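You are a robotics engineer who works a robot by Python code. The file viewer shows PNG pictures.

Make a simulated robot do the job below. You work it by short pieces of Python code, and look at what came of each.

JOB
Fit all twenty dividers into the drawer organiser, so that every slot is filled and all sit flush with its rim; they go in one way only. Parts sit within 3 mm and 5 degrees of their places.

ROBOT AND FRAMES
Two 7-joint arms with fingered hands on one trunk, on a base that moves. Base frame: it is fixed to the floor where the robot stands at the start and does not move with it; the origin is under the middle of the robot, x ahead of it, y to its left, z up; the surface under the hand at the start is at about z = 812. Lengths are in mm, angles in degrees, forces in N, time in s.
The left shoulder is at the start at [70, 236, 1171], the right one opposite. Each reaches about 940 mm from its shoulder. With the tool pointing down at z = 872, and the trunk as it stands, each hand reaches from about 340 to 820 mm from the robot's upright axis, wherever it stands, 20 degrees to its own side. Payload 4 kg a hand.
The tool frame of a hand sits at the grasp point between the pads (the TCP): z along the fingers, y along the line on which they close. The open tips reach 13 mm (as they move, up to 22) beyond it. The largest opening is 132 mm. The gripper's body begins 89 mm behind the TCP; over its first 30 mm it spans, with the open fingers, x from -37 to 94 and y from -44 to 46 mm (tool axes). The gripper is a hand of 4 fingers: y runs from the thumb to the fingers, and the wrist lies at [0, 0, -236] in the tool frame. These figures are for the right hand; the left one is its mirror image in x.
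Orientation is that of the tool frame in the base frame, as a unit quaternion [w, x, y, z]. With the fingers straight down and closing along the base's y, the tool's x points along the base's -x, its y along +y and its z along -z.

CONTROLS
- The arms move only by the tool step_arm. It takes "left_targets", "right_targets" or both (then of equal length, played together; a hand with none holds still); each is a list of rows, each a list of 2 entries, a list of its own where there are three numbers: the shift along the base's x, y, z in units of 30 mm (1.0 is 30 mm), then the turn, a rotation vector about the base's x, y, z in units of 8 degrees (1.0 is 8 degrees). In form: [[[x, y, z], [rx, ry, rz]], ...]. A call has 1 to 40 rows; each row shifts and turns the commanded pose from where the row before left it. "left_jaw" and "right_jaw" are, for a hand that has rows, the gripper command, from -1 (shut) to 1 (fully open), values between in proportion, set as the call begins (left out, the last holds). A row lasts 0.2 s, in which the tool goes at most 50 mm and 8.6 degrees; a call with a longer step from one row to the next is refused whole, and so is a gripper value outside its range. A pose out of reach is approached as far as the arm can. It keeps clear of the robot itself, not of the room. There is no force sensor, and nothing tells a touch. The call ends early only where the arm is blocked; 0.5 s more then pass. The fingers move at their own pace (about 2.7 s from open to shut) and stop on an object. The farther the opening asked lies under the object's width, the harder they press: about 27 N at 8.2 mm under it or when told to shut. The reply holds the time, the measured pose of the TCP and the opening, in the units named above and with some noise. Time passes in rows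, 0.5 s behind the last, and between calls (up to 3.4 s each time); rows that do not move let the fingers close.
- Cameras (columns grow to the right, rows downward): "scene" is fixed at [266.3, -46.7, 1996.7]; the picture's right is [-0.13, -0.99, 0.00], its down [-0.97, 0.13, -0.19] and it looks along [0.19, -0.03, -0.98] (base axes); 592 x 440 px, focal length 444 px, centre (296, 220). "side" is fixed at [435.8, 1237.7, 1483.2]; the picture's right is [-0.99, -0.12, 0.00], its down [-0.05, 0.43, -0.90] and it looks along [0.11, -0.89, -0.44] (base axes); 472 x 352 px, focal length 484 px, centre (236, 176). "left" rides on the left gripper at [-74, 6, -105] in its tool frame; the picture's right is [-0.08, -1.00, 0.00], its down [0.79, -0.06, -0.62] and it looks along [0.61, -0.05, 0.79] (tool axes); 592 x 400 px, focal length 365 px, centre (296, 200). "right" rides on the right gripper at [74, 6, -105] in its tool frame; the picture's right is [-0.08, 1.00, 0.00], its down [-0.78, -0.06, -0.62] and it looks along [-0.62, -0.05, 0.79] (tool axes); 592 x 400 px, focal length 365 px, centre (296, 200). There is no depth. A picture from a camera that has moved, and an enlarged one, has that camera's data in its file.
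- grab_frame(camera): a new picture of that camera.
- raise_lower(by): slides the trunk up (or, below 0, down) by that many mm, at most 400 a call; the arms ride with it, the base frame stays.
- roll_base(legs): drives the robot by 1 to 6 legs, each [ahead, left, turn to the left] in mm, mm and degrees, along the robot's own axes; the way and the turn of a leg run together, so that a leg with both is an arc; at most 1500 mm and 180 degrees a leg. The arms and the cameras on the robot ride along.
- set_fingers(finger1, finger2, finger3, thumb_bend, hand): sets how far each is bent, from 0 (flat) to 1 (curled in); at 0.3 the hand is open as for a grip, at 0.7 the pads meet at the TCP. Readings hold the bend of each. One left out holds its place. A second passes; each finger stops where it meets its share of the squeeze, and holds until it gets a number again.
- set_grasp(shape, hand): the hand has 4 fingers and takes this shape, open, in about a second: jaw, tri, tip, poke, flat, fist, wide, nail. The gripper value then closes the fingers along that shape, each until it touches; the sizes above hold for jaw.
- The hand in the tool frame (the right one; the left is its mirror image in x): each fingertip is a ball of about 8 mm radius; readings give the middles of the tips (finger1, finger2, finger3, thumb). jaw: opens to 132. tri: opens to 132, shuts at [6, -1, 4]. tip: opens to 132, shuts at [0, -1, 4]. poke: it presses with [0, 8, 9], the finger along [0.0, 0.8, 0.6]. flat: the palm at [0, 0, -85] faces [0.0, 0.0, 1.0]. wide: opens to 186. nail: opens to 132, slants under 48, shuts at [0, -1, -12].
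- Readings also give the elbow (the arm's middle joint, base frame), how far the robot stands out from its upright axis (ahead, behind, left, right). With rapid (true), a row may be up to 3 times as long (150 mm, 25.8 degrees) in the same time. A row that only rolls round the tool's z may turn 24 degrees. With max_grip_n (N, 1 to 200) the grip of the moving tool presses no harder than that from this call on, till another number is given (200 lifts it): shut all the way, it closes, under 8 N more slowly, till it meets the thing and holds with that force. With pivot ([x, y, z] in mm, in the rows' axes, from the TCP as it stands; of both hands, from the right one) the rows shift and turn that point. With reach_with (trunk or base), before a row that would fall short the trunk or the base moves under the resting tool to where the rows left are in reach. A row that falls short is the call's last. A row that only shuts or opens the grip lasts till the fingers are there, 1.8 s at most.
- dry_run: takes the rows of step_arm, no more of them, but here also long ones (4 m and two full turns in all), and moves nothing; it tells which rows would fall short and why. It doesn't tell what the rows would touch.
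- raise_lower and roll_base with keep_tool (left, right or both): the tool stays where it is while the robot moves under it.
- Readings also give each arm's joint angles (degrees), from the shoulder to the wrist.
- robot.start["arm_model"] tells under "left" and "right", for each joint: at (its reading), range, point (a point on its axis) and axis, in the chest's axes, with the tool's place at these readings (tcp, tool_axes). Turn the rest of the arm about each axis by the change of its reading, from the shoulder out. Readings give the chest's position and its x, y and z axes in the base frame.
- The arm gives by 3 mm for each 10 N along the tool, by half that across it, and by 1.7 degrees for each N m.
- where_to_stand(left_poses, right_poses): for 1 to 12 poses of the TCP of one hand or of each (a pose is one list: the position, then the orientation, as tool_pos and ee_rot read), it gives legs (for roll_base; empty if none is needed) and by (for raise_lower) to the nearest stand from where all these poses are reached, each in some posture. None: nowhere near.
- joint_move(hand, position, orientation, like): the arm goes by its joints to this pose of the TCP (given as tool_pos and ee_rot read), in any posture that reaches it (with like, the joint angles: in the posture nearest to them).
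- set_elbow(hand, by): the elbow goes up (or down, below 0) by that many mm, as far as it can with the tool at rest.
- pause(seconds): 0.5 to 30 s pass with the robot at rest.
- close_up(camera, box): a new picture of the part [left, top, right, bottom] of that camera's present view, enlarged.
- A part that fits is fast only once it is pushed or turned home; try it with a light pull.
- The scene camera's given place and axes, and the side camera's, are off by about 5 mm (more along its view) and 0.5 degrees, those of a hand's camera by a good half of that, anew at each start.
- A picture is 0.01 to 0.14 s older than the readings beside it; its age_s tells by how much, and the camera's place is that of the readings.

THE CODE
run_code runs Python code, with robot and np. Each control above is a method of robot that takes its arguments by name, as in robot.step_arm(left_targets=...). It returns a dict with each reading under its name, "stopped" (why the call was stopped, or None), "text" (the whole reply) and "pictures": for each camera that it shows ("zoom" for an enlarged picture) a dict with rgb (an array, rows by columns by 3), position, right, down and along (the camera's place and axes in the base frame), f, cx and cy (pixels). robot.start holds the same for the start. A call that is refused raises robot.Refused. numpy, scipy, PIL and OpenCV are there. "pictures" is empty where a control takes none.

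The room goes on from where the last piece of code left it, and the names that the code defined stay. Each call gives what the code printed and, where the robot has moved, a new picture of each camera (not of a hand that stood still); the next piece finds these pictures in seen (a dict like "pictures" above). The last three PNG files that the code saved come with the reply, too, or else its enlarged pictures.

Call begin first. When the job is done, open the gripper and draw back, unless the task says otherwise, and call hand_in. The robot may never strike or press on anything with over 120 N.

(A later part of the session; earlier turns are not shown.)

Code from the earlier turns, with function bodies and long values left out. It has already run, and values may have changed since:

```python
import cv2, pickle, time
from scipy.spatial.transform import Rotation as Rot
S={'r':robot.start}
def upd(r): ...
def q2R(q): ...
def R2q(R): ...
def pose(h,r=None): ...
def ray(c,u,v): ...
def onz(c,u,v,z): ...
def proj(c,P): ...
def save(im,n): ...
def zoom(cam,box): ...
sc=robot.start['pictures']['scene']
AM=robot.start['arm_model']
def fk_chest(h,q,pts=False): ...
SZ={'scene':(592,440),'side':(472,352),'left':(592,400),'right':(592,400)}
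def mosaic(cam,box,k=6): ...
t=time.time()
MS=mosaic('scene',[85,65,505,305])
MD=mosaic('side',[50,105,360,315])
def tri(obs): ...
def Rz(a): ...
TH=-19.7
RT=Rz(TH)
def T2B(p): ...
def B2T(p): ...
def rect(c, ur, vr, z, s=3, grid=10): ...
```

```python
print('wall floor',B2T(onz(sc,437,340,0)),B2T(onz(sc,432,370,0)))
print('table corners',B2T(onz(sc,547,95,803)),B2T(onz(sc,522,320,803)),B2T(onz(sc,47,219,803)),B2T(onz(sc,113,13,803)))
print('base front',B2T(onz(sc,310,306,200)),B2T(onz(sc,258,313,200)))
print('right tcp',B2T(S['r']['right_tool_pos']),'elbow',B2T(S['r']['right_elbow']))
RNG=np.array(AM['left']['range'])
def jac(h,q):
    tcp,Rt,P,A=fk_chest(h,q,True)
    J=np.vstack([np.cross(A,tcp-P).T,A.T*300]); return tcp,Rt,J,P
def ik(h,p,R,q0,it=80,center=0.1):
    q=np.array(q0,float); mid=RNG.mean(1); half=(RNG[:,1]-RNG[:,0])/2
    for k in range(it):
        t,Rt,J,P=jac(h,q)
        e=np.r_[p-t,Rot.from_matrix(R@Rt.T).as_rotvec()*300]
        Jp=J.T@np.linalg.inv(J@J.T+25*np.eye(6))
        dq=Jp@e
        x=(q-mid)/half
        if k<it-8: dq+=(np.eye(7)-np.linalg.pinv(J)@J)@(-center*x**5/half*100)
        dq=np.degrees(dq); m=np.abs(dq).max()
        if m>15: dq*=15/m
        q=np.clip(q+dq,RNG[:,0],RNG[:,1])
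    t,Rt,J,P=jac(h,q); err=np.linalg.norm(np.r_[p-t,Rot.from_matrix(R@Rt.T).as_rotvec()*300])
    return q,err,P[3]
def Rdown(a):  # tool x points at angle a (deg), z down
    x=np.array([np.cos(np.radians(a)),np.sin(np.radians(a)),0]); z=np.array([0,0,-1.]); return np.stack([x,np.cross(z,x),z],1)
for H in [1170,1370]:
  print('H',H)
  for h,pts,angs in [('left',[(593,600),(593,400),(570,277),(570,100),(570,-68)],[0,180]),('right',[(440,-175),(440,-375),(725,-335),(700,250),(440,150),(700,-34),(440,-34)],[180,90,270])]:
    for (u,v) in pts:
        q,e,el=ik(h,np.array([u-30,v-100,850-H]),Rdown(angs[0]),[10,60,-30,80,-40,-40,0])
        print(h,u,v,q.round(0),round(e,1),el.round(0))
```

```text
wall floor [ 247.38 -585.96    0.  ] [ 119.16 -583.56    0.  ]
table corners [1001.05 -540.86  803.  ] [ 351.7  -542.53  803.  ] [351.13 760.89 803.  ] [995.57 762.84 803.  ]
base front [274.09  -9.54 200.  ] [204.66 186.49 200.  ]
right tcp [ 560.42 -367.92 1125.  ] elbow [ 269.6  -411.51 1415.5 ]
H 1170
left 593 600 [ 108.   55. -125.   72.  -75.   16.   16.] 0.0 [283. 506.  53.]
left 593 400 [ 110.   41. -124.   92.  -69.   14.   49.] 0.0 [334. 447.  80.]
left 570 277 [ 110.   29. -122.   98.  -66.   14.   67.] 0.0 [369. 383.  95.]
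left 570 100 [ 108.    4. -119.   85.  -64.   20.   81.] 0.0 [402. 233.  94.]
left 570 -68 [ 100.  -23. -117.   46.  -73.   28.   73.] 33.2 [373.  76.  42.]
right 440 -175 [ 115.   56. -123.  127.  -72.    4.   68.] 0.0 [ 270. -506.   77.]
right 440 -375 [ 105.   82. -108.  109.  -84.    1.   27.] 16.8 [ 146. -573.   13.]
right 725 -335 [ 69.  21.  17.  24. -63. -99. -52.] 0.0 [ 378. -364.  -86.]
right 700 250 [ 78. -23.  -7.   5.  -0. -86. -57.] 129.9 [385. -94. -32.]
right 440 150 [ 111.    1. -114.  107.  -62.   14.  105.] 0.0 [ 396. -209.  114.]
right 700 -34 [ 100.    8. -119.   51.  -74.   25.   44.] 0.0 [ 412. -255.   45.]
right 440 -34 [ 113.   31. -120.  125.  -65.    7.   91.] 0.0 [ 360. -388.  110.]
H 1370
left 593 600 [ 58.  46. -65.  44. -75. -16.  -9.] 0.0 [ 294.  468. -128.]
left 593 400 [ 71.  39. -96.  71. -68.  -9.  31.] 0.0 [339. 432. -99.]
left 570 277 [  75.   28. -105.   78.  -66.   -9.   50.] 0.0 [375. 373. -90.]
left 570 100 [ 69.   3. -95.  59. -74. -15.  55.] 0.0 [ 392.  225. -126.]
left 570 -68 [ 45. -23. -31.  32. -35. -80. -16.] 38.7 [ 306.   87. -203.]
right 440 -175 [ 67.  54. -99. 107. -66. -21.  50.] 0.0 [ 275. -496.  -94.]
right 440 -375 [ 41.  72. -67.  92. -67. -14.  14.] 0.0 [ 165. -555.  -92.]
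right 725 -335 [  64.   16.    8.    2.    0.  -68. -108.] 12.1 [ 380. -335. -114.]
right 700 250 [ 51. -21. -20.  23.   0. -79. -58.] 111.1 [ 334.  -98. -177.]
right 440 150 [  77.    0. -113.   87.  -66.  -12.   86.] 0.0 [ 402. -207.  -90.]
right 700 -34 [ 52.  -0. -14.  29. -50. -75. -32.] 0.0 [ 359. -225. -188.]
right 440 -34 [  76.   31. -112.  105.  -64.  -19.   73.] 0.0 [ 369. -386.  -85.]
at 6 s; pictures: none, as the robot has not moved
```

```python
r=upd(robot.raise_lower(by=130))
x,y,hd=S['r']['robot x, y, heading']; g=T2B([50,150,0])
r=upd(robot.roll_base(legs=[[g[0]-x,g[1]-y,0],[0,0,TH]]))
print(r['text']); print(B2T(list(r['robot x, y, heading'][:2])+[0]))
```

```text
clock: 11.6
left_tool_pos: [590.3, 545.6, 1278.2]
left_ee_rot: [-0.001, 0.985, -0.17, -0.001]
left_grip_width: 131.9
left_shape: jaw
left_bend: [0.3, 0.3, 0.3, 0.3]
left_fingertips: [[-22.6, 74.3, 5.2], [0.4, 73.9, 4.9], [22.4, 74.0, 4.9], [-0.1, -76.3, 4.3]]
left_joint angles: [11.0, 143.8, -16.1, 100.6, -78.3, 51.4, 2.8]
left_elbow: [286.4, 536.9, 1576.4]
right_tool_pos: [292.5, -510.8, 1255.0]
right_ee_rot: [-0.001, 0.171, 0.985, 0.001]
right_grip_width: 131.9
right_shape: jaw
right_bend: [0.3, 0.3, 0.3, 0.3]
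right_fingertips: [[23.3, 74.2, 4.4], [-0.4, 74.1, 4.9], [-23.2, 74.3, 4.2], [0.3, -74.5, 4.1]]
right_joint angles: [-2.5, 135.5, 1.6, 94.1, -83.9, 45.2, 8.4]
right_elbow: [33.8, -358.7, 1545.9]
trunk travel left (down, up): [-779.0, 161.0]
robot x, y, heading: [95.2, 130.2, -19.8]
stands out: [449.0, 288.0, 647.0, 623.0]
chest position: [93.4, 128.4, 1300.0]
chest axes: [[0.9421, -0.3354, -0.0019], [0.3354, 0.9421, 0.0002], [0.0017, -0.0009, 1.0]]
[ 45.74 154.67   0.  ]
at 12 s; pictures: scene, right, left, side
```

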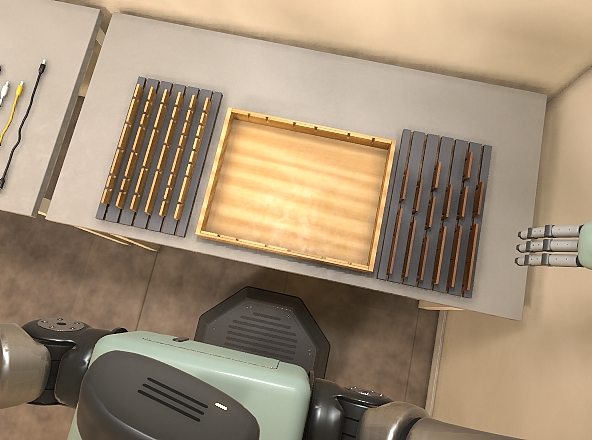

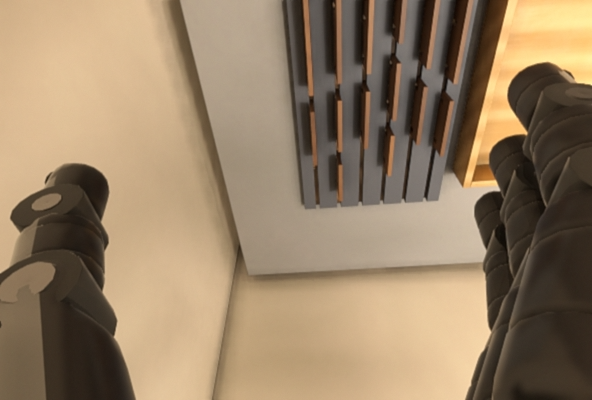

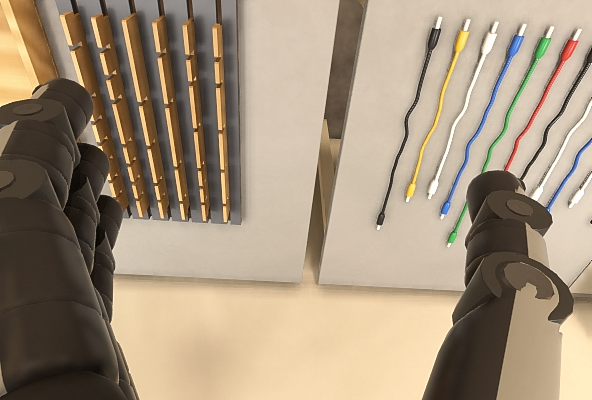

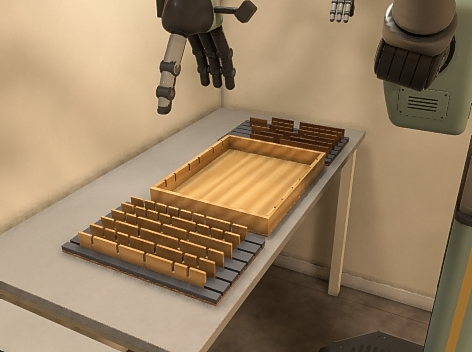

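```python
def poseT(h,r=None):
    p,R=pose(h,r); return B2T(p),RT.T@R
def rows_to(h,p,R=None,mm=40,deg=7.5,frm=None,spin=0):
    p0,R0=frm if frm is not None else poseT(h)
    R=R0 if R is None else R
    d=T2B(np.asarray(p,float)-p0); w=RT@np.degrees(Rot.from_matrix(R@R0.T).as_rotvec())
    if spin and abs(w[2])>90 and np.sign(w[2])!=spin:
        a=np.linalg.norm(w); w=w/a*(a-360)
    n=int(max(1,np.ceil(np.linalg.norm(d)/mm),np.ceil(np.linalg.norm(w)/deg)))
    return [[list(map(float,d/n/30)),list(map(float,w/n/8))]]*n
ZR=[[0,0,0],[0,0,0]]
def play(h,rows,**kw):
    r=None
    if 'jaw' in kw: kw[h+'_jaw']=kw.pop('jaw')
    for i in range(0,len(rows),40):
        r=upd(robot.step_arm(**{h+'_targets':rows[i:i+40]},**kw))
        if r.get('stopped'): break
    return r
def go(h,p,R=None,mm=40,deg=7.5,spin=0,**kw):
    return play(h,rows_to(h,p,R,mm,deg,spin=spin),**kw)
def dry(h,p,R=None,spin=0):
    return robot.dry_run(**{h+'_targets':rows_to(h,p,R,spin=spin)})['text'].split('\n')[0]
def ang(R): return np.degrees(np.arctan2(R[1,0],R[0,0]))
def st(h):
    p,R=poseT(h); r=S['r']
    print(h,'T',p.round(1),'a %.2f'%ang(R),'z',np.degrees(R[:2,2]).round(2),'w',r[h+'_grip_width'],'q',np.round(r[h+'_joint angles']).astype(int),'elb',B2T(r[h+'_elbow']).round(0),'t',r['clock'])
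st('left');st('right')
print(dry('left',[560,450,1080],Rdown(0)))
print(dry('left',[560,450,1080],Rdown(-90)))
print(dry('left',[560,450,1080],Rdown(90)))
print(dry('right',[520,-150,1080],Rdown(180)))
```

```text
left T [ 371.8  712.7 1278.2] a 0.12 z [-0.13  0.09] w 131.9 q [ 11 144 -16 101 -78  51   3] elb [  89.  602. 1576.] t 11.6
right T [ 447.6 -382.3 1255. ] a -180.00 z [-0.13  0.09] w 131.9 q [ -2 136   2  94 -84  45   8] elb [ 153. -326. 1546.] t 11.6
every row is in reach
every row is in reach
every row is in reach
every row is in reach
at 12 s; pictures: scene, side
```

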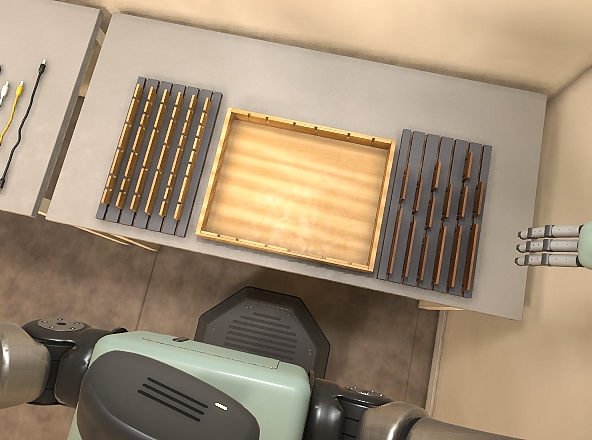

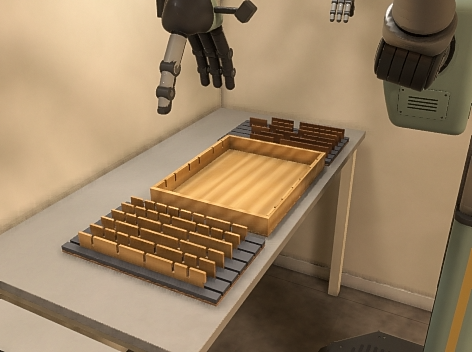

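```python
go('left',[560,500,1130],Rdown(115),jaw=-0.62); st('left')
r=upd(robot.pause(seconds=1)); st('left'); print(r['left_fingertips'],r['left_bend'])
p,R=pose('left'); px=proj(MD if 0 else robot.start['pictures']['side'],p); print(px)
z=zoom('side',[px[0]-70,px[1]-85,px[0]+70,px[1]+20]); save(z['rgb'],'a.png')
```

```text
left T [ 559.2  500.3 1131.5] a 114.97 z [-0.15 -0.06] w 24.8 q [-34 138  33 103 -68  34 163] elb [ 287.  609. 1506.] t 15.8
left T [ 559.2  500.4 1131.5] a 114.81 z [-0.15 -0.06] w 24.8 q [-35 138  33 103 -68  34 163] elb [ 286.  607. 1507.] t 16.8
[[-23.4, 20.8, 5.3], [-0.3, 20.0, 5.4], [22.4, 20.5, 5.0], [0.1, -22.5, 3.1]] [0.62, 0.62, 0.63, 0.62]
[171.31 123.52]
at 17 s; pictures: scene, left, side, a.png
```

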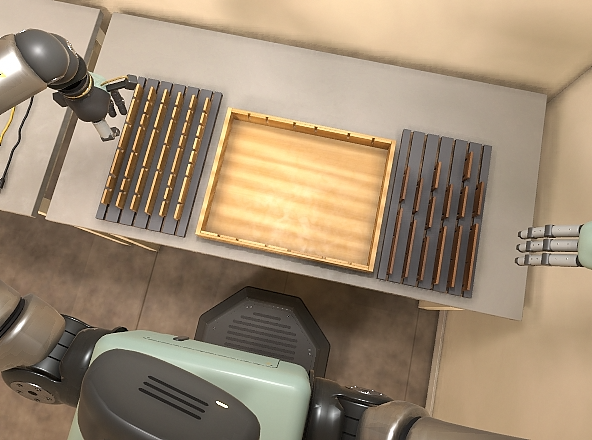

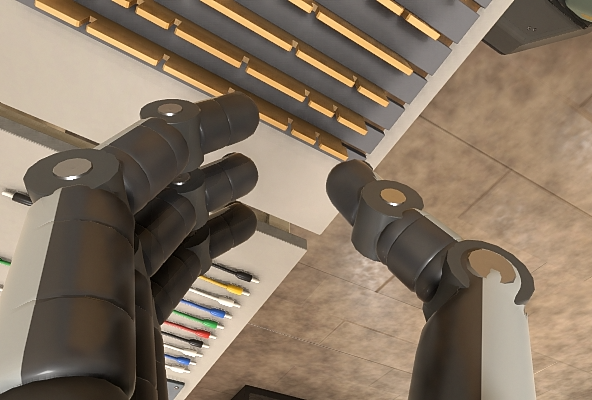

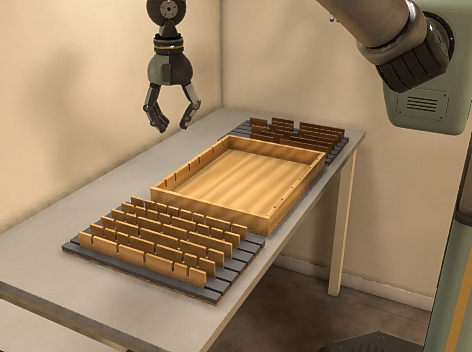

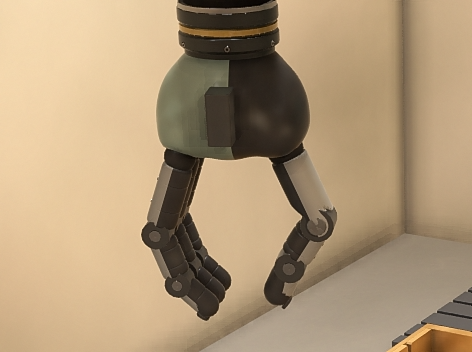

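```python
for i in range(3):
    r=robot.grab_frame(camera='left'); c=r['pictures']['left']; print(r.get('clock'),r.get('left_tool_pos'),c['position'],[list(c[k]) for k in('right','along')])
for i in range(2):
    c=zoom('left',[200,100,400,240]); print(c['position'],[list(map(float,c[k])) for k in('right','along')],c['f'],c['cx'],c['cy'])
for i in range(6):
    r=upd(robot.pause(seconds=0.5)); c=robot.grab_frame(camera='left')['pictures']['left']; print(r['left_tool_pos'],r['left_ee_rot'],c['position'],[list(map(float,c[k])) for k in('right','along')],r['left_fingertips'])
go('left',[560,500,1130],Rdown(100),jaw=-0.79); upd(robot.pause(seconds=1)); st('left'); print(S['r']['left_fingertips'])
p,R=pose('left'); px=proj(robot.start['pictures']['side'],p)
z=zoom('side',[px[0]-39,px[1]-45,px[0]+39,px[1]+14]); save(z['rgb'],'a.png'); print(z['f'],np.linalg.norm(p-z['position']))
```

```text
None None [ 707.   210.6 1235.9] [[np.float64(-0.986), np.float64(-0.1664), np.float64(0.0026)], [np.float64(-0.1046), np.float64(0.6079), np.float64(-0.7871)]]
None None [ 707.   210.6 1235.9] [[np.float64(-0.986), np.float64(-0.1664), np.float64(0.0026)], [np.float64(-0.1046), np.float64(0.6079), np.float64(-0.7871)]]
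None None [ 707.   210.6 1235.9] [[np.float64(-0.986), np.float64(-0.1664), np.float64(0.0026)], [np.float64(-0.1046), np.float64(0.6079), np.float64(-0.7871)]]
[ 707.   210.6 1235.9] [[-0.986, -0.1664, 0.0026], [-0.1046, 0.6079, -0.7871]] 1041.9 284.6 285.7
[ 707.   210.6 1235.9] [[-0.986, -0.1664, 0.0026], [-0.1046, 0.6079, -0.7871]] 1041.9 284.6 285.7
[695.1, 282.6, 1131.5] [-0.001, 0.675, 0.738, -0.001] [ 707.   210.6 1236. ] [[-0.986, -0.1664, 0.0026], [-0.1046, 0.6078, -0.7872]] [[-23.4, 20.8, 5.3], [-0.3, 20.0, 5.4], [22.4, 20.5, 5.0], [0.1, -22.5, 3.1]]
[695.1, 282.6, 1131.5] [-0.002, 0.674, 0.739, -0.001] [ 707.   210.6 1236. ] [[-0.986, -0.1665, 0.0025], [-0.1046, 0.6078, -0.7872]] [[-23.4, 20.8, 5.3], [-0.3, 20.0, 5.4], [22.4, 20.5, 5.0], [0.1, -22.5, 3.1]]
[695.1, 282.6, 1131.5] [-0.002, 0.674, 0.739, -0.001] [ 707.   210.6 1236. ] [[-0.986, -0.1665, 0.0026], [-0.1047, 0.6078, -0.7872]] [[-23.4, 20.8, 5.3], [-0.3, 20.0, 5.4], [22.4, 20.5, 5.0], [0.1, -22.5, 3.1]]
[695.1, 282.6, 1131.5] [-0.002, 0.674, 0.739, -0.001] [ 707.   210.6 1236. ] [[-0.986, -0.1665, 0.0026], [-0.1047, 0.6078, -0.7872]] [[-23.4, 20.8, 5.3], [-0.3, 20.0, 5.4], [22.4, 20.5, 5.0], [0.1, -22.5, 3.1]]
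[695.1, 282.6, 1131.5] [-0.002, 0.674, 0.739, -0.001] [ 707.   210.6 1236. ] [[-0.986, -0.1665, 0.0026], [-0.1046, 0.6078, -0.7872]] [[-23.4, 20.8, 5.3], [-0.3, 20.0, 5.4], [22.4, 20.5, 5.0], [0.1, -22.5, 3.1]]
[695.1, 282.6, 1131.5] [-0.002, 0.674, 0.739, -0.001] [ 707.   210.6 1236. ] [[-0.986, -0.1664, 0.0026], [-0.1046, 0.6078, -0.7872]] [[-23.4, 20.8, 5.3], [-0.3, 20.0, 5.4], [22.4, 20.5, 5.0], [0.1, -22.5, 3.1]]
left T [ 559.5  499.9 1131.5] a 99.88 z [0.21 0.14] w 13.7 q [-36 137  34 103 -69  32 148] elb [ 291.  612. 1500.] t 21.7
[[-23.0, 14.7, 5.5], [0.3, 15.1, 5.5], [23.0, 14.9, 4.4], [-0.5, -15.7, 3.3]]
2884.9 1050.902293269931
at 22 s; pictures: scene, left, side, a.png
```

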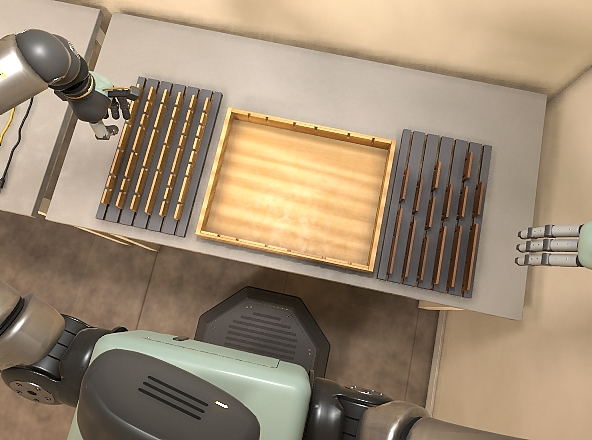

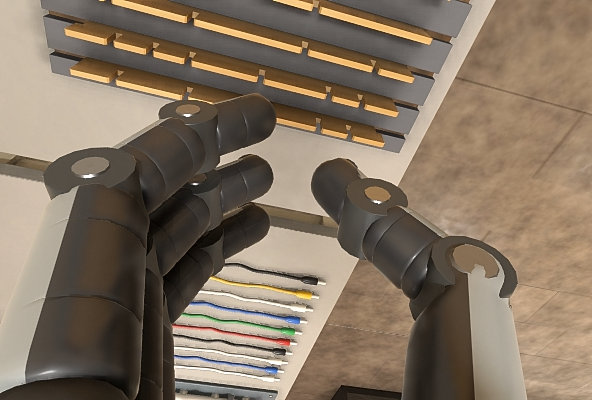

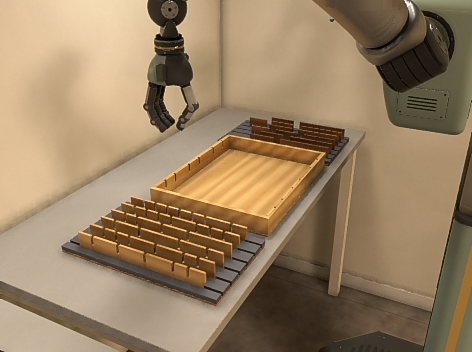

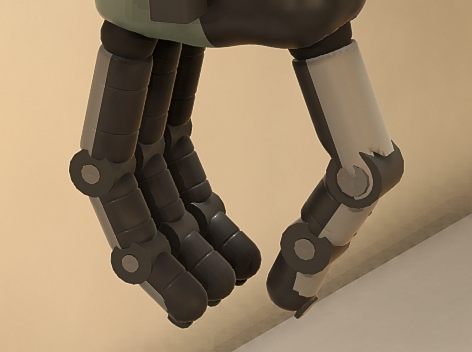

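```python
def Ry(a): return Rot.from_euler('y',a,degrees=True).as_matrix()
def Rx(a): return Rot.from_euler('x',a,degrees=True).as_matrix()
def tiles(cam,n=2,box=None):
    W,H=SZ[cam]; out=[]
    x0,y0,x1,y1=box or (0,0,W,H); tw,th=W//n,H//n
    nx=int(np.ceil((x1-x0)/tw-1e-6)); ny=int(np.ceil((y1-y0)/th-1e-6))
    for y in np.linspace(y0,max(y0,y1-th),ny):
        for x in np.linspace(x0,max(x0,x1-tw),nx):
            x_=min(int(x),W-tw); y_=min(int(y),H-th)
            z=dict(zoom(cam,[x_,y_,x_+tw,y_+th])); z['cam']=cam; out.append(z)
    return out
def frame(cam):
    c=dict(robot.grab_frame(camera=cam)['pictures'][cam]); c['cam']=cam; return c
VIEWS=[]
def view(h,p,R,spin=0):
    d=dry(h,p,R,spin)
    if 'every row' not in d: print('skip',p,d); return
    go(h,p,R,spin=spin); upd(robot.pause(seconds=0.5)); st(h)
    VIEWS.append({'cam':h,'full':frame(h),'tiles':tiles(h,2),'r':{a:b for a,b in S['r'].items() if a!='pictures'}})
def sheet(ims,cols=2):
    ims=list(ims); 
    while len(ims)%cols: ims.append(np.zeros_like(ims[0]))
    return np.vstack([np.hstack(ims[i:i+cols]) for i in range(0,len(ims),cols)])
play('left',[ZR],jaw=1)
view('left',[570,280,1050],Rdown(70))
view('left',[420,480,1040],Rdown(0))
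view('left',[400,200,1080],Rdown(0))
view('left',[520,150,1100],Rdown(0)@Ry(-25))
view('left',[570,430,1060],Rdown(-90))
view('left',[570,250,1100],Rdown(-90)@Ry(-25))
view('left',[700,300,1060],Rdown(-150))
view('left',[700,480,1060],Rdown(-179))
save(sheet([v['full']['rgb'] for v in VIEWS],3),'a.png')
```

```text
skip [570, 280, 1050] left hand would fall short: row 5, 6 (row 5: joint 1, 2 at its end (1 is at the shoulder); short by 10.0 mm and 1.0 degrees; another posture of the arm reaches the last pose; with reach_with the robot looks for a place from which the rows are in reach)
left T [ 420.6  481.7 1039. ] a 0.14 z [-0.27  0.19] w 131.8 q [-27 127  21 135 -60  15  65] elb [ 236.  659. 1480.] t 27.7
skip [400, 200, 1080] left hand would fall short: row 7, 8 (row 7: joint 1, 2 at its end (1 is at the shoulder); short by 35.0 mm and 0.0 degrees; another posture of the arm reaches the last pose; with reach_with the robot looks for a place from which the rows are in reach)
skip [520, 150, 1100] left hand would fall short: row 5, 6, 7, 8, 9 (row 5: joint 1, 2, 5 at its end (1 is at the shoulder); short by 10.0 mm and 1.0 degrees; another posture of the arm reaches the last pose; with reach_with the robot looks for a place from which the rows are in reach)
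left T [ 570.6  426.2 1061.1] a -89.93 z [ 0.08 -0.48] w 131.8 q [-47 143  39 106 -60  26 -29] elb [ 338.  580. 1483.] t 31.3
skip [570, 250, 1100] left hand would fall short: row 2, 3, 4, 5 (row 2: joint 2, 5 at its end (1 is at the shoulder); short by 18.0 mm and 3.0 degrees; another posture of the arm reaches the last pose; with reach_with the robot looks for a place from which the rows are in reach)
skip [700, 300, 1060] left hand would fall short: row 4, 5, 6, 7, 8, 9 (row 4: joint 1, 2 at its end (1 is at the shoulder); short by 8.0 mm and 2.0 degrees; another posture of the arm reaches the last pose; with reach_with the robot looks for a place from which the rows are in reach)
skip [700, 480, 1060] left hand would fall short: row 11, 12 (row 11: joint 1, 2 at its end (1 is at the shoulder); short by 14.0 mm and 7.0 degrees; another posture of the arm reaches the last pose; with reach_with the robot looks for a place from which the rows are in reach)
at 31 s; pictures: scene, left, side, a.png
```

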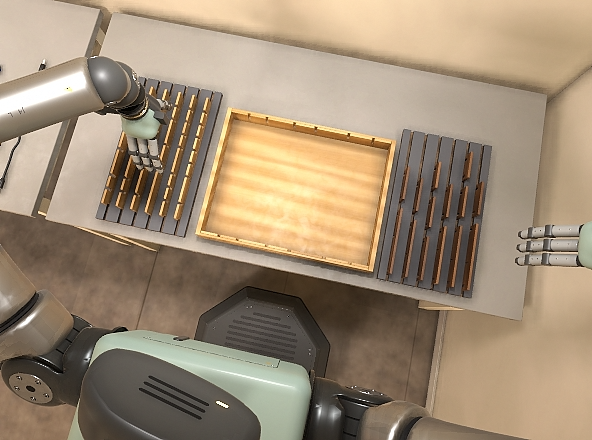

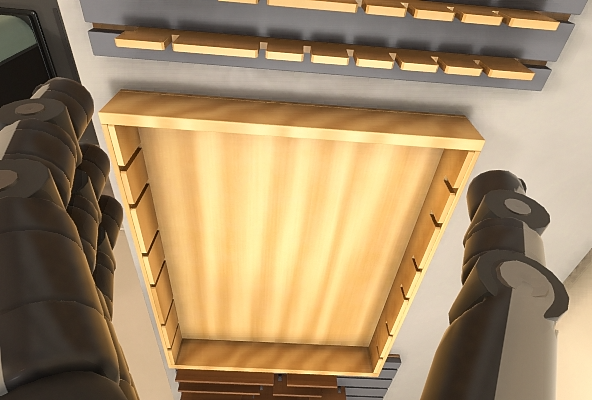

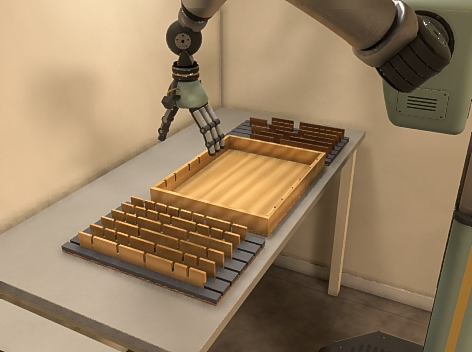

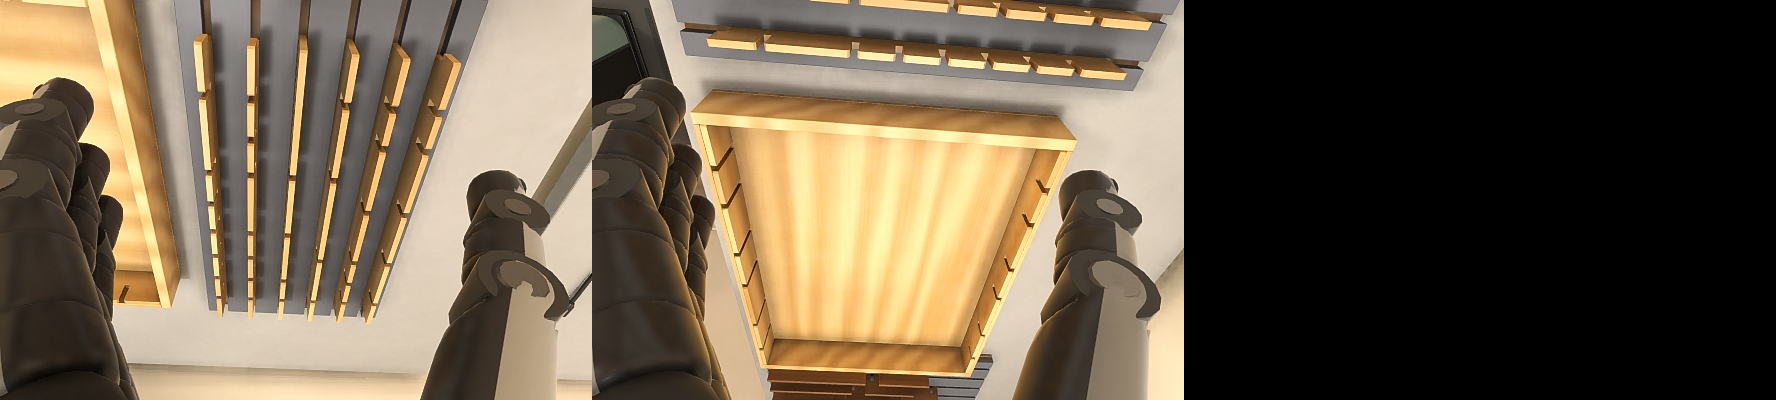

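```python
def chestT():
    r=S['r']; return np.array(r['chest position']),np.array(r['chest axes']).T
def ikT(h,p,R,q0):
    c,C=chestT(); return ik(h,C.T@(T2B(p)-c),C.T@RT@R,q0)
def jm(h,p,R,like):
    q,e,el=ikT(h,p,R,like); print('like',q.round(0),round(e,1))
    r=upd(robot.joint_move(hand=h,position=list(map(float,T2B(p))),orientation=R2q(RT@R),like=list(map(float,q)))); st(h)
go('left',[540,540,1130],Rdown(-20)); st('left')
jm('left',[540,520,1120],Rdown(-20),[100,45,-110,85,-66,0,30])
go('right',[540,-200,1150],Rdown(180)); st('right')
jm('right',[540,-180,1130],Rdown(180),[100,45,-110,85,-66,0,30])
```

```text
left T [ 539.8  539.1 1126.9] a -20.18 z [-0.34 -0.23] w 131.8 q [-32 132  31 104 -72  31  22] elb [ 267.  634. 1491.] t 33.8
like [ 140.   51. -137.  105.  -78.   27.   24.] 0.0
left T [ 540.5  520.9 1120.4] a -20.18 z [ 0.11 -0.12] w 131.8 q [ 138   53 -134  105  -81   25   23] elb [ 281.  653. 1458.] t 40.5
right T [ 539.2 -200.1 1150.4] a -180.00 z [-0.11 -0.02] w 131.9 q [-28 139  27 108 -65  36  49] elb [ 264. -299. 1524.] t 42.9
like [ 140.   48. -136.  107.  -77.   28.   49.] 0.0
right T [ 540.5 -179.9 1130.5] a 179.66 z [0.11 0.02] w 131.9 q [ 141   49 -135  108  -77   28   50] elb [ 287. -327. 1477.] t 50.4
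at 50 s; pictures: scene, right, left, side
```

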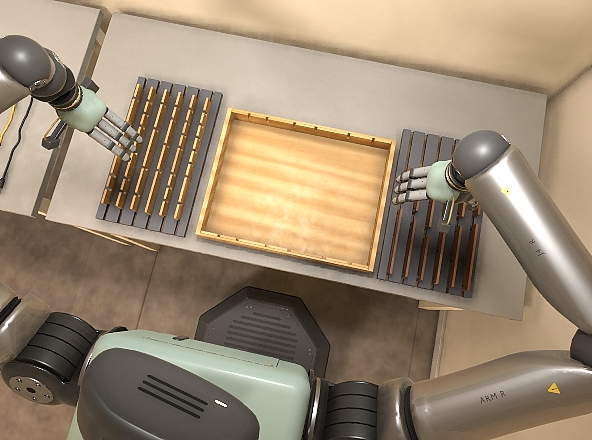

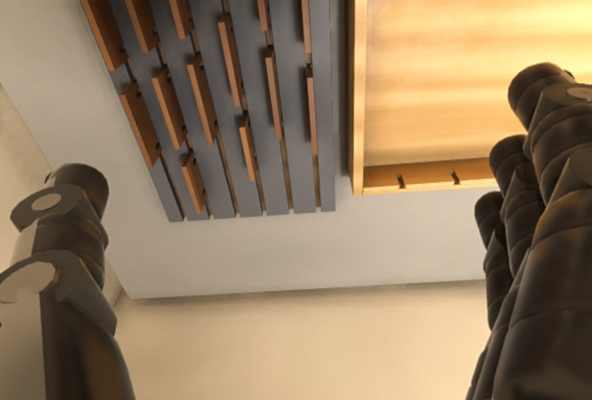

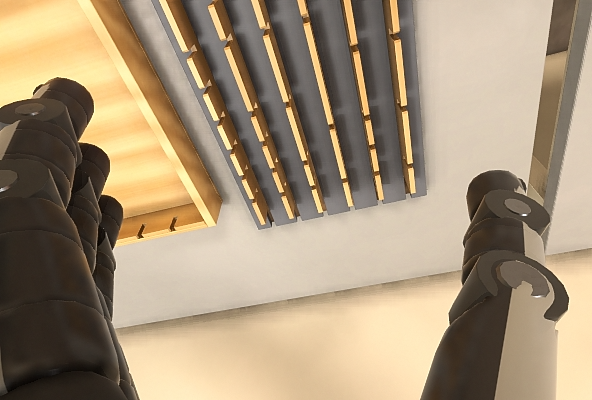

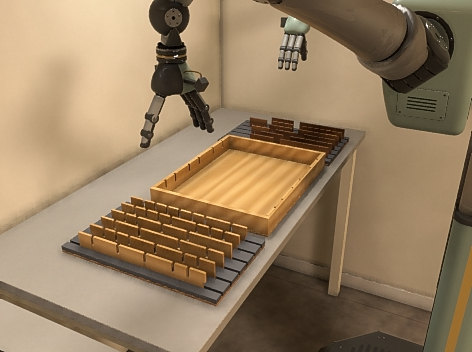

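```python
n0=len(VIEWS)
view('left',[570,280,1030],Rdown(70))
view('left',[420,220,1030],Rdown(0))
view('left',[520,200,1060],Rdown(0)@Ry(-25))
view('left',[570,280,1060],Rdown(-90)@Ry(-25))
view('left',[700,300,1020],Rdown(-150))
view('left',[700,480,1020],Rdown(-179))
view('left',[600,480,1020],Rdown(-90)@Ry(-20))
view('left',[540,500,1020],Rdown(0)@Ry(-25))
n1=len(VIEWS)
view('right',[420,-230,1020],Rdown(180))
view('right',[540,-230,1030],Rdown(180)@Ry(25))
view('right',[570,-200,1030],Rdown(270))
view('right',[570,-60,1060],Rdown(270)@Ry(25))
view('right',[700,-20,1020],Rdown(330))
view('right',[420,20,1030],Rdown(180))
view('right',[520,20,1060],Rdown(180)@Ry(25))
view('right',[570,-60,1020],Rdown(110))
save(sheet([v['full']['rgb'] for v in VIEWS[n0:n1]],3),'a.png')
save(sheet([v['full']['rgb'] for v in VIEWS[n1:]],3),'b.png')
```

```text
left T [ 570.4  278.6 1030.3] a 70.37 z [-0.24  0.08] w 131.8 q [ 112   26 -113  101  -73   17  144] elb [ 415.  516. 1410.] t 54.0
left T [ 418.4  221.7 1030.3] a -0.22 z [-0.34 -0.06] w 131.8 q [ 118   22 -110  130  -67   14  106] elb [ 411.  487. 1444.] t 56.8
left T [ 519.   195.7 1060.5] a 0.22 z [-24.04  -0.25] w 131.8 q [ 117    6 -124   83  -71   54   71] elb [ 430.  396. 1444.] t 58.7
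left T [ 572.2  284.8 1059.5] a -90.47 z [-0.06 24.45] w 131.8 q [ 128   -4 -138   94  -68   35  -10] elb [ 397.  341. 1495.] t 62.3
left T [ 700.8  297.9 1021.7] a -149.86 z [-0.01 -0.26] w 131.8 q [ 112   11 -130   67  -64   33  -94] elb [ 441.  431. 1410.] t 65.1
left T [ 699.6  483.4 1020.5] a -179.06 z [-0.04  0.23] w 131.8 q [ 113   28 -136   66  -66   32 -142] elb [ 411.  529. 1407.] t 67.2
left T [ 600.5  477.9 1018.3] a -89.94 z [ 0.25 19.57] w 131.8 q [ 118   30 -132   96  -78   11  -33] elb [ 396.  546. 1431.] t 70.7
left T [ 540.1  500.4 1019.3] a 0.36 z [-24.3   -0.09] w 131.8 q [ 117   31 -142   80  -81   45   32] elb [ 396.  554. 1420.] t 74.3
right T [ 419.4 -231.  1020.4] a -179.75 z [-0.11 -0.02] w 131.9 q [ 142   74 -143  130  -81    8   50] elb [ 201. -417. 1373.] t 76.2
right T [ 541.6 -228.1 1029.1] a -179.81 z [-24.16  -0.27] w 131.9 q [ 117   33 -143   76  -85   44   24] elb [ 391. -259. 1421.] t 78.4
right T [ 569.1 -200.7 1030.4] a -89.93 z [-0.13 -0.19] w 131.9 q [ 126   50 -134  102  -71   18  -44] elb [ 323. -334. 1423.] t 82.7
right T [ 572.8  -60.4 1060.8] a -89.94 z [ -0.18 -24.35] w 131.9 q [ 126   11 -134  100  -77   24  -17] elb [ 405. -127. 1482.] t 84.5
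right T [ 698.7  -17.1 1018.8] a -30.35 z [-0.19  0.48] w 131.9 q [ 112   15 -129   69  -66   31  -96] elb [ 440. -149. 1404.] t 87.4
right T [ 417.7   16.5 1030.8] a -179.64 z [-0.15  0.21] w 131.9 q [ 118   35 -112  135  -70   12   98] elb [ 387. -256. 1430.] t 92.4
right T [ 519.8   20.  1059.2] a 179.79 z [-24.2    0.16] w 131.9 q [ 120   16 -129   90  -72   52   64] elb [ 420. -156. 1449.] t 94.9
right T [ 571.6  -58.6 1021.1] a 109.86 z [-0.25 -0.26] w 131.9 q [ 116   36 -121  104  -71   17  136] elb [ 386. -265. 1414.] t 98.0
at 98 s; pictures: scene, right, left, side, a.png, b.png
```

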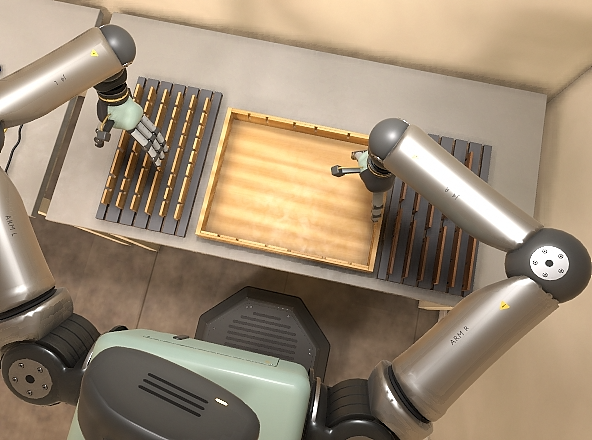

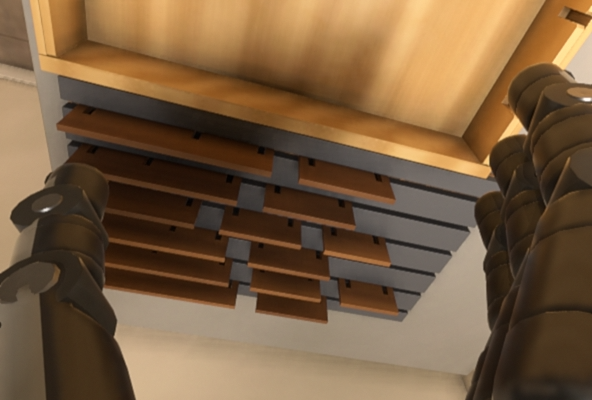

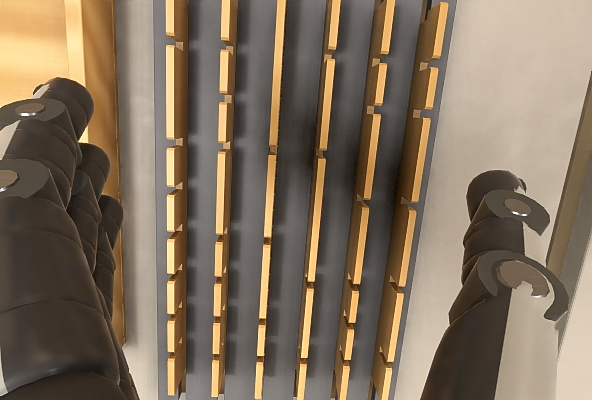

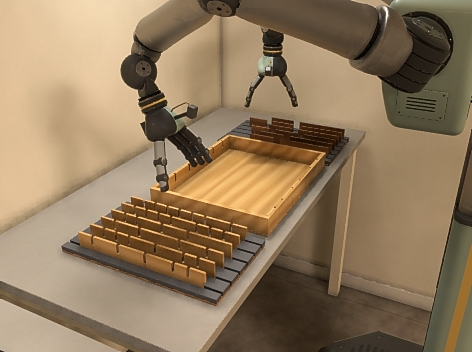

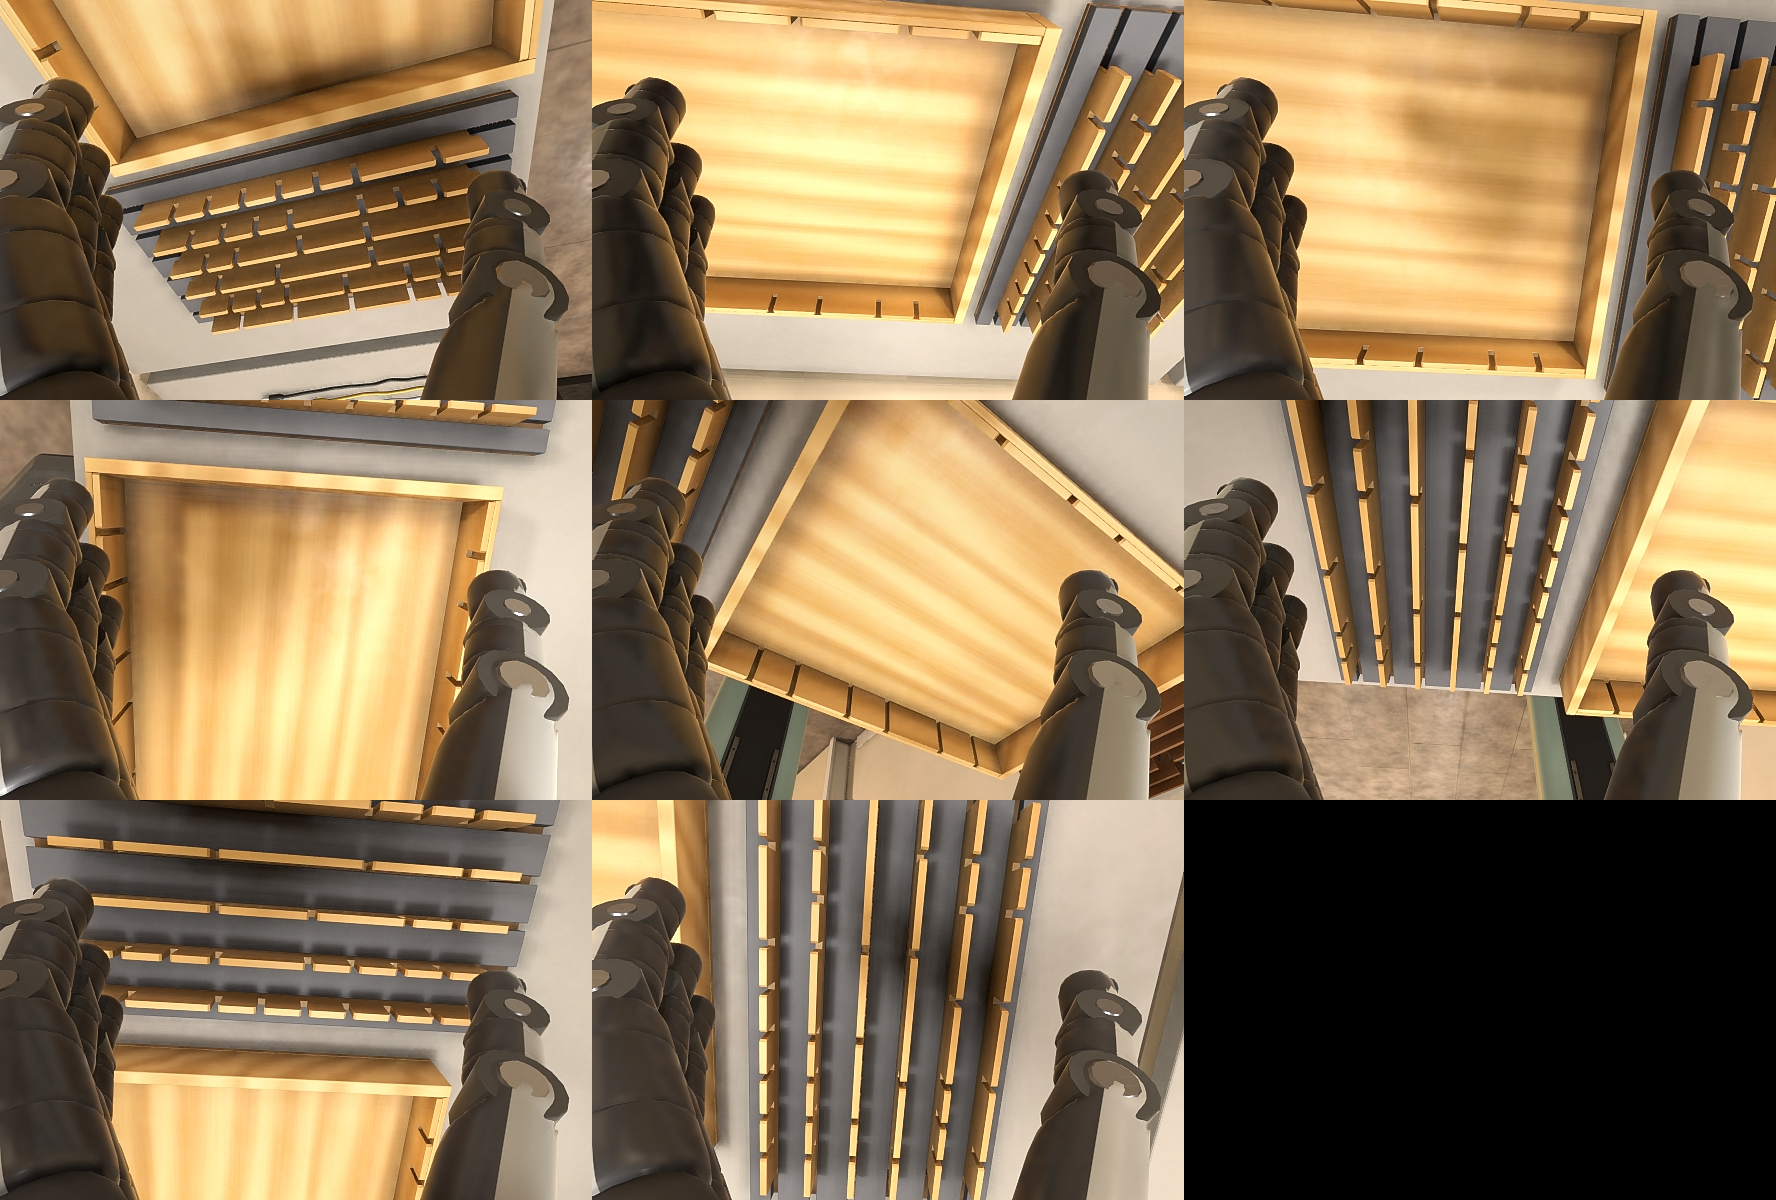

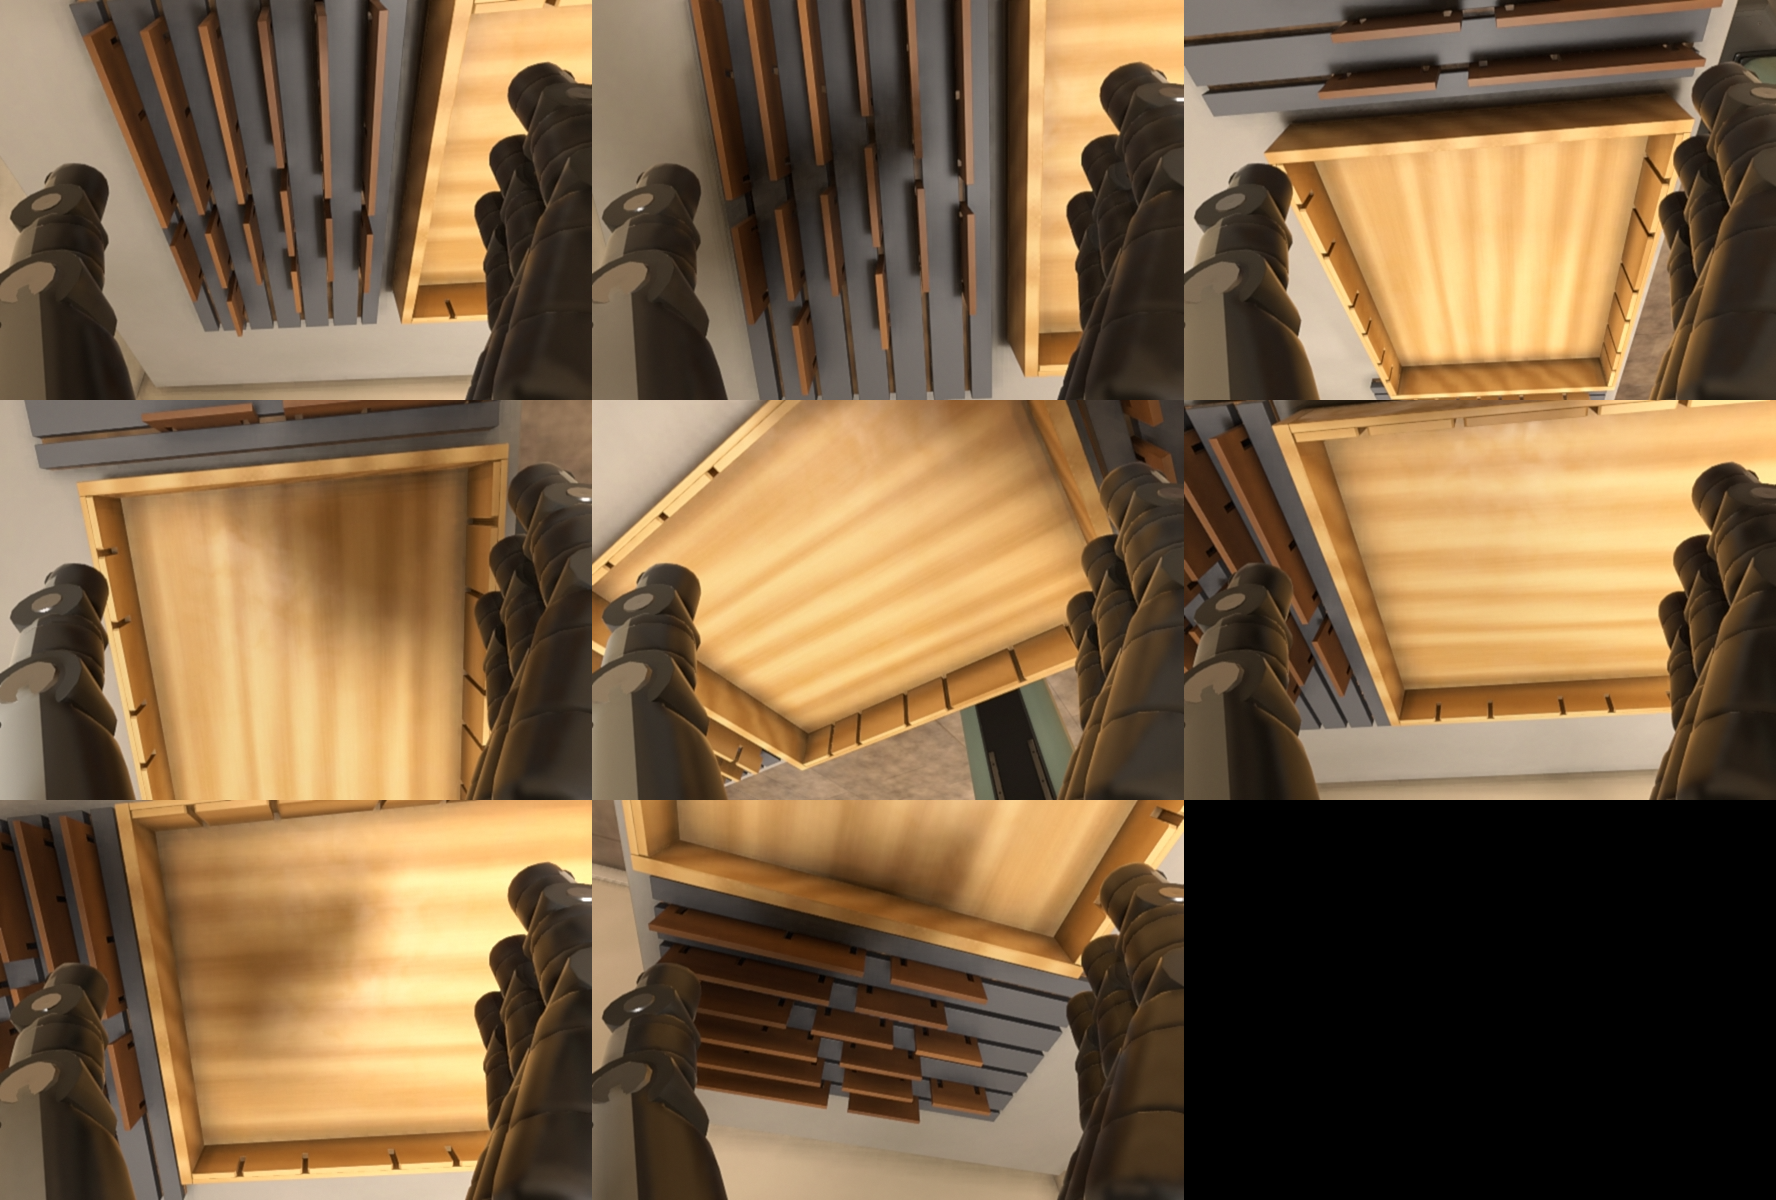

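```python
from scipy.optimize import least_squares
CAL={k:np.zeros(6) for k in SZ}
MS['cam']='scene'; MD['cam']='side'
def rv(w): return Rot.from_rotvec(np.radians(w)).as_matrix()
def camT(c,cal=None):
    cal=CAL[c['cam']] if cal is None else cal
    if 'C0' not in c:
        C=np.stack([c['right'],c['down'],c['along']],1); U,_,Vt=np.linalg.svd(C); c['C0']=RT.T@(U@Vt); c['p0']=B2T(c['position'])
    return c['p0']+c['C0']@cal[:3], c['C0']@rv(cal[3:])
def pj(c,P,cal=None):
    p,C=camT(c,cal); d=(np.asarray(P,float)-p)@C
    return np.stack([c['cx']+c['f']*d[...,0]/d[...,2],c['cy']+c['f']*d[...,1]/d[...,2]],-1)
def bp(c,u,v,z):
    p,C=camT(c); d=C@np.array([(u-c['cx'])/c['f'],(v-c['cy'])/c['f'],1]); return p+d*(z-p[2])/d[2]
V=[v['full'] for v in VIEWS]
OB=[(MS,'FL',860,254),(MS,'NL',663,1013),(MS,'FR',1868,453),(MS,'NR',1727,1240),(MD,'FL',600,497),(MD,'NL',1311,683),(MD,'FR',1069,178),(MD,'NR',1653,287),
(V[1],'NL',100,112),(V[1],'FL',484,141),(V[1],'FR',381,374),(V[0],'FL',172,308),(V[2],'NL',535,72),(V[3],'NL',469,28),(V[3],'FL',369,324),(V[4],'NL',473,9),(V[4],'FL',413,379),(V[5],'NL',84,59),(V[5],'FL',504,87),(V[6],'NR',411,380),(V[7],'NL',381,314),
(V[10],'FR',401,324),(V[11],'FR',433,376),(V[12],'FR',81,155),(V[12],'NR',508,118),(V[13],'FR',78,83),(V[13],'NR',508,45),(V[14],'NL',211,370),(V[15],'NR',89,24),(V[15],'FR',208,325),(V[16],'FR',181,384),(V[17],'NR',41,56),(V[17],'FR',488,178)]
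SG={'FL':(1,1),'NL':(-1,1),'FR':(1,-1),'NR':(-1,-1)}; CN=['left','right','scene','side']
def f0(x):
    o=[]
    for c,k,u,v in OB:
        P=x[:3]+Rz(x[3])@np.array([SG[k][0]*x[4],SG[k][1]*x[5],0]); i=CN.index(c['cam'])
        o+=list(pj(c,P,x[6+6*i:12+6*i])-[u,v])
    return np.r_[o,x[6:]/np.tile([3,3,3,.3,.3,.3],4)/np.repeat([1,1,2,2],6)]
s=least_squares(f0,np.r_[570,105,855,0,181,235,np.zeros(24)],loss='soft_l1'); x=s.x
print(x[:6]); print(x[6:].reshape(4,6)); print(s.fun[:-24].round(1))
for i,k in enumerate(CN): CAL[k]=x[6+6*i:12+6*i].copy()
X0=x[:6].copy()
go('left',[560,330,960],Rdown(0)@Ry(0)); upd(robot.pause(seconds=0.5))
c=frame('left'); px=pj(c,[740,277,850]); z=zoom('left',[px[0]-49,px[1]-33,px[0]+49,px[1]+33]); 
go('left',[520,300,940],Rdown(80)); upd(robot.pause(seconds=0.5))
c=frame('left'); px=pj(c,[450,400,835]); z2=zoom('left',[max(0,px[0]-74),max(0,px[1]-50),px[0]+74,px[1]+50]); 
save(sheet([z['rgb'],z2['rgb']]),'a.png')
```

```text
[579.39 110.58 855.06   0.31 181.62 235.08]
[[ 2.66 -1.89 -1.73 -0.08 -0.25 -0.09]
 [ 0.91  0.44  7.65  0.02 -0.11  0.04]
 [ 2.23 -1.41 -1.59  0.39 -0.25 -0.31]
 [ 0.96 -0.7  -0.19 -0.08 -0.3  -0.42]]
[ 0.6 -0.5 -0.4  0.9 -0.2  0.2  0.1 -0.5  0.3  0.7 -0.2 -0.8 -0.9 -1.   0.7  1.1 -1.1  1.3  1.1 -0.9 -1.6  1.7 -0.2  0.3  0.1 -0.3  1.9  0.2  2.9 -0.5 -0.7
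  1.  -1.5 -0.5  0.5 -0.5 -1.1 -0.5 -0.4 -0.   2.6  0.   0.2  0.3  0.5 -0.3 -0.7 -2.2  2.2  1.7 -0.3 -0.4 -0.5 -0.2 -0.6 -0.4  1.3  0.1  0.5 -0.6 -0.1  0.8
 -0.1 12.5 -2.4 -0.7]
at 103 s; pictures: scene, left, side, a.png
```

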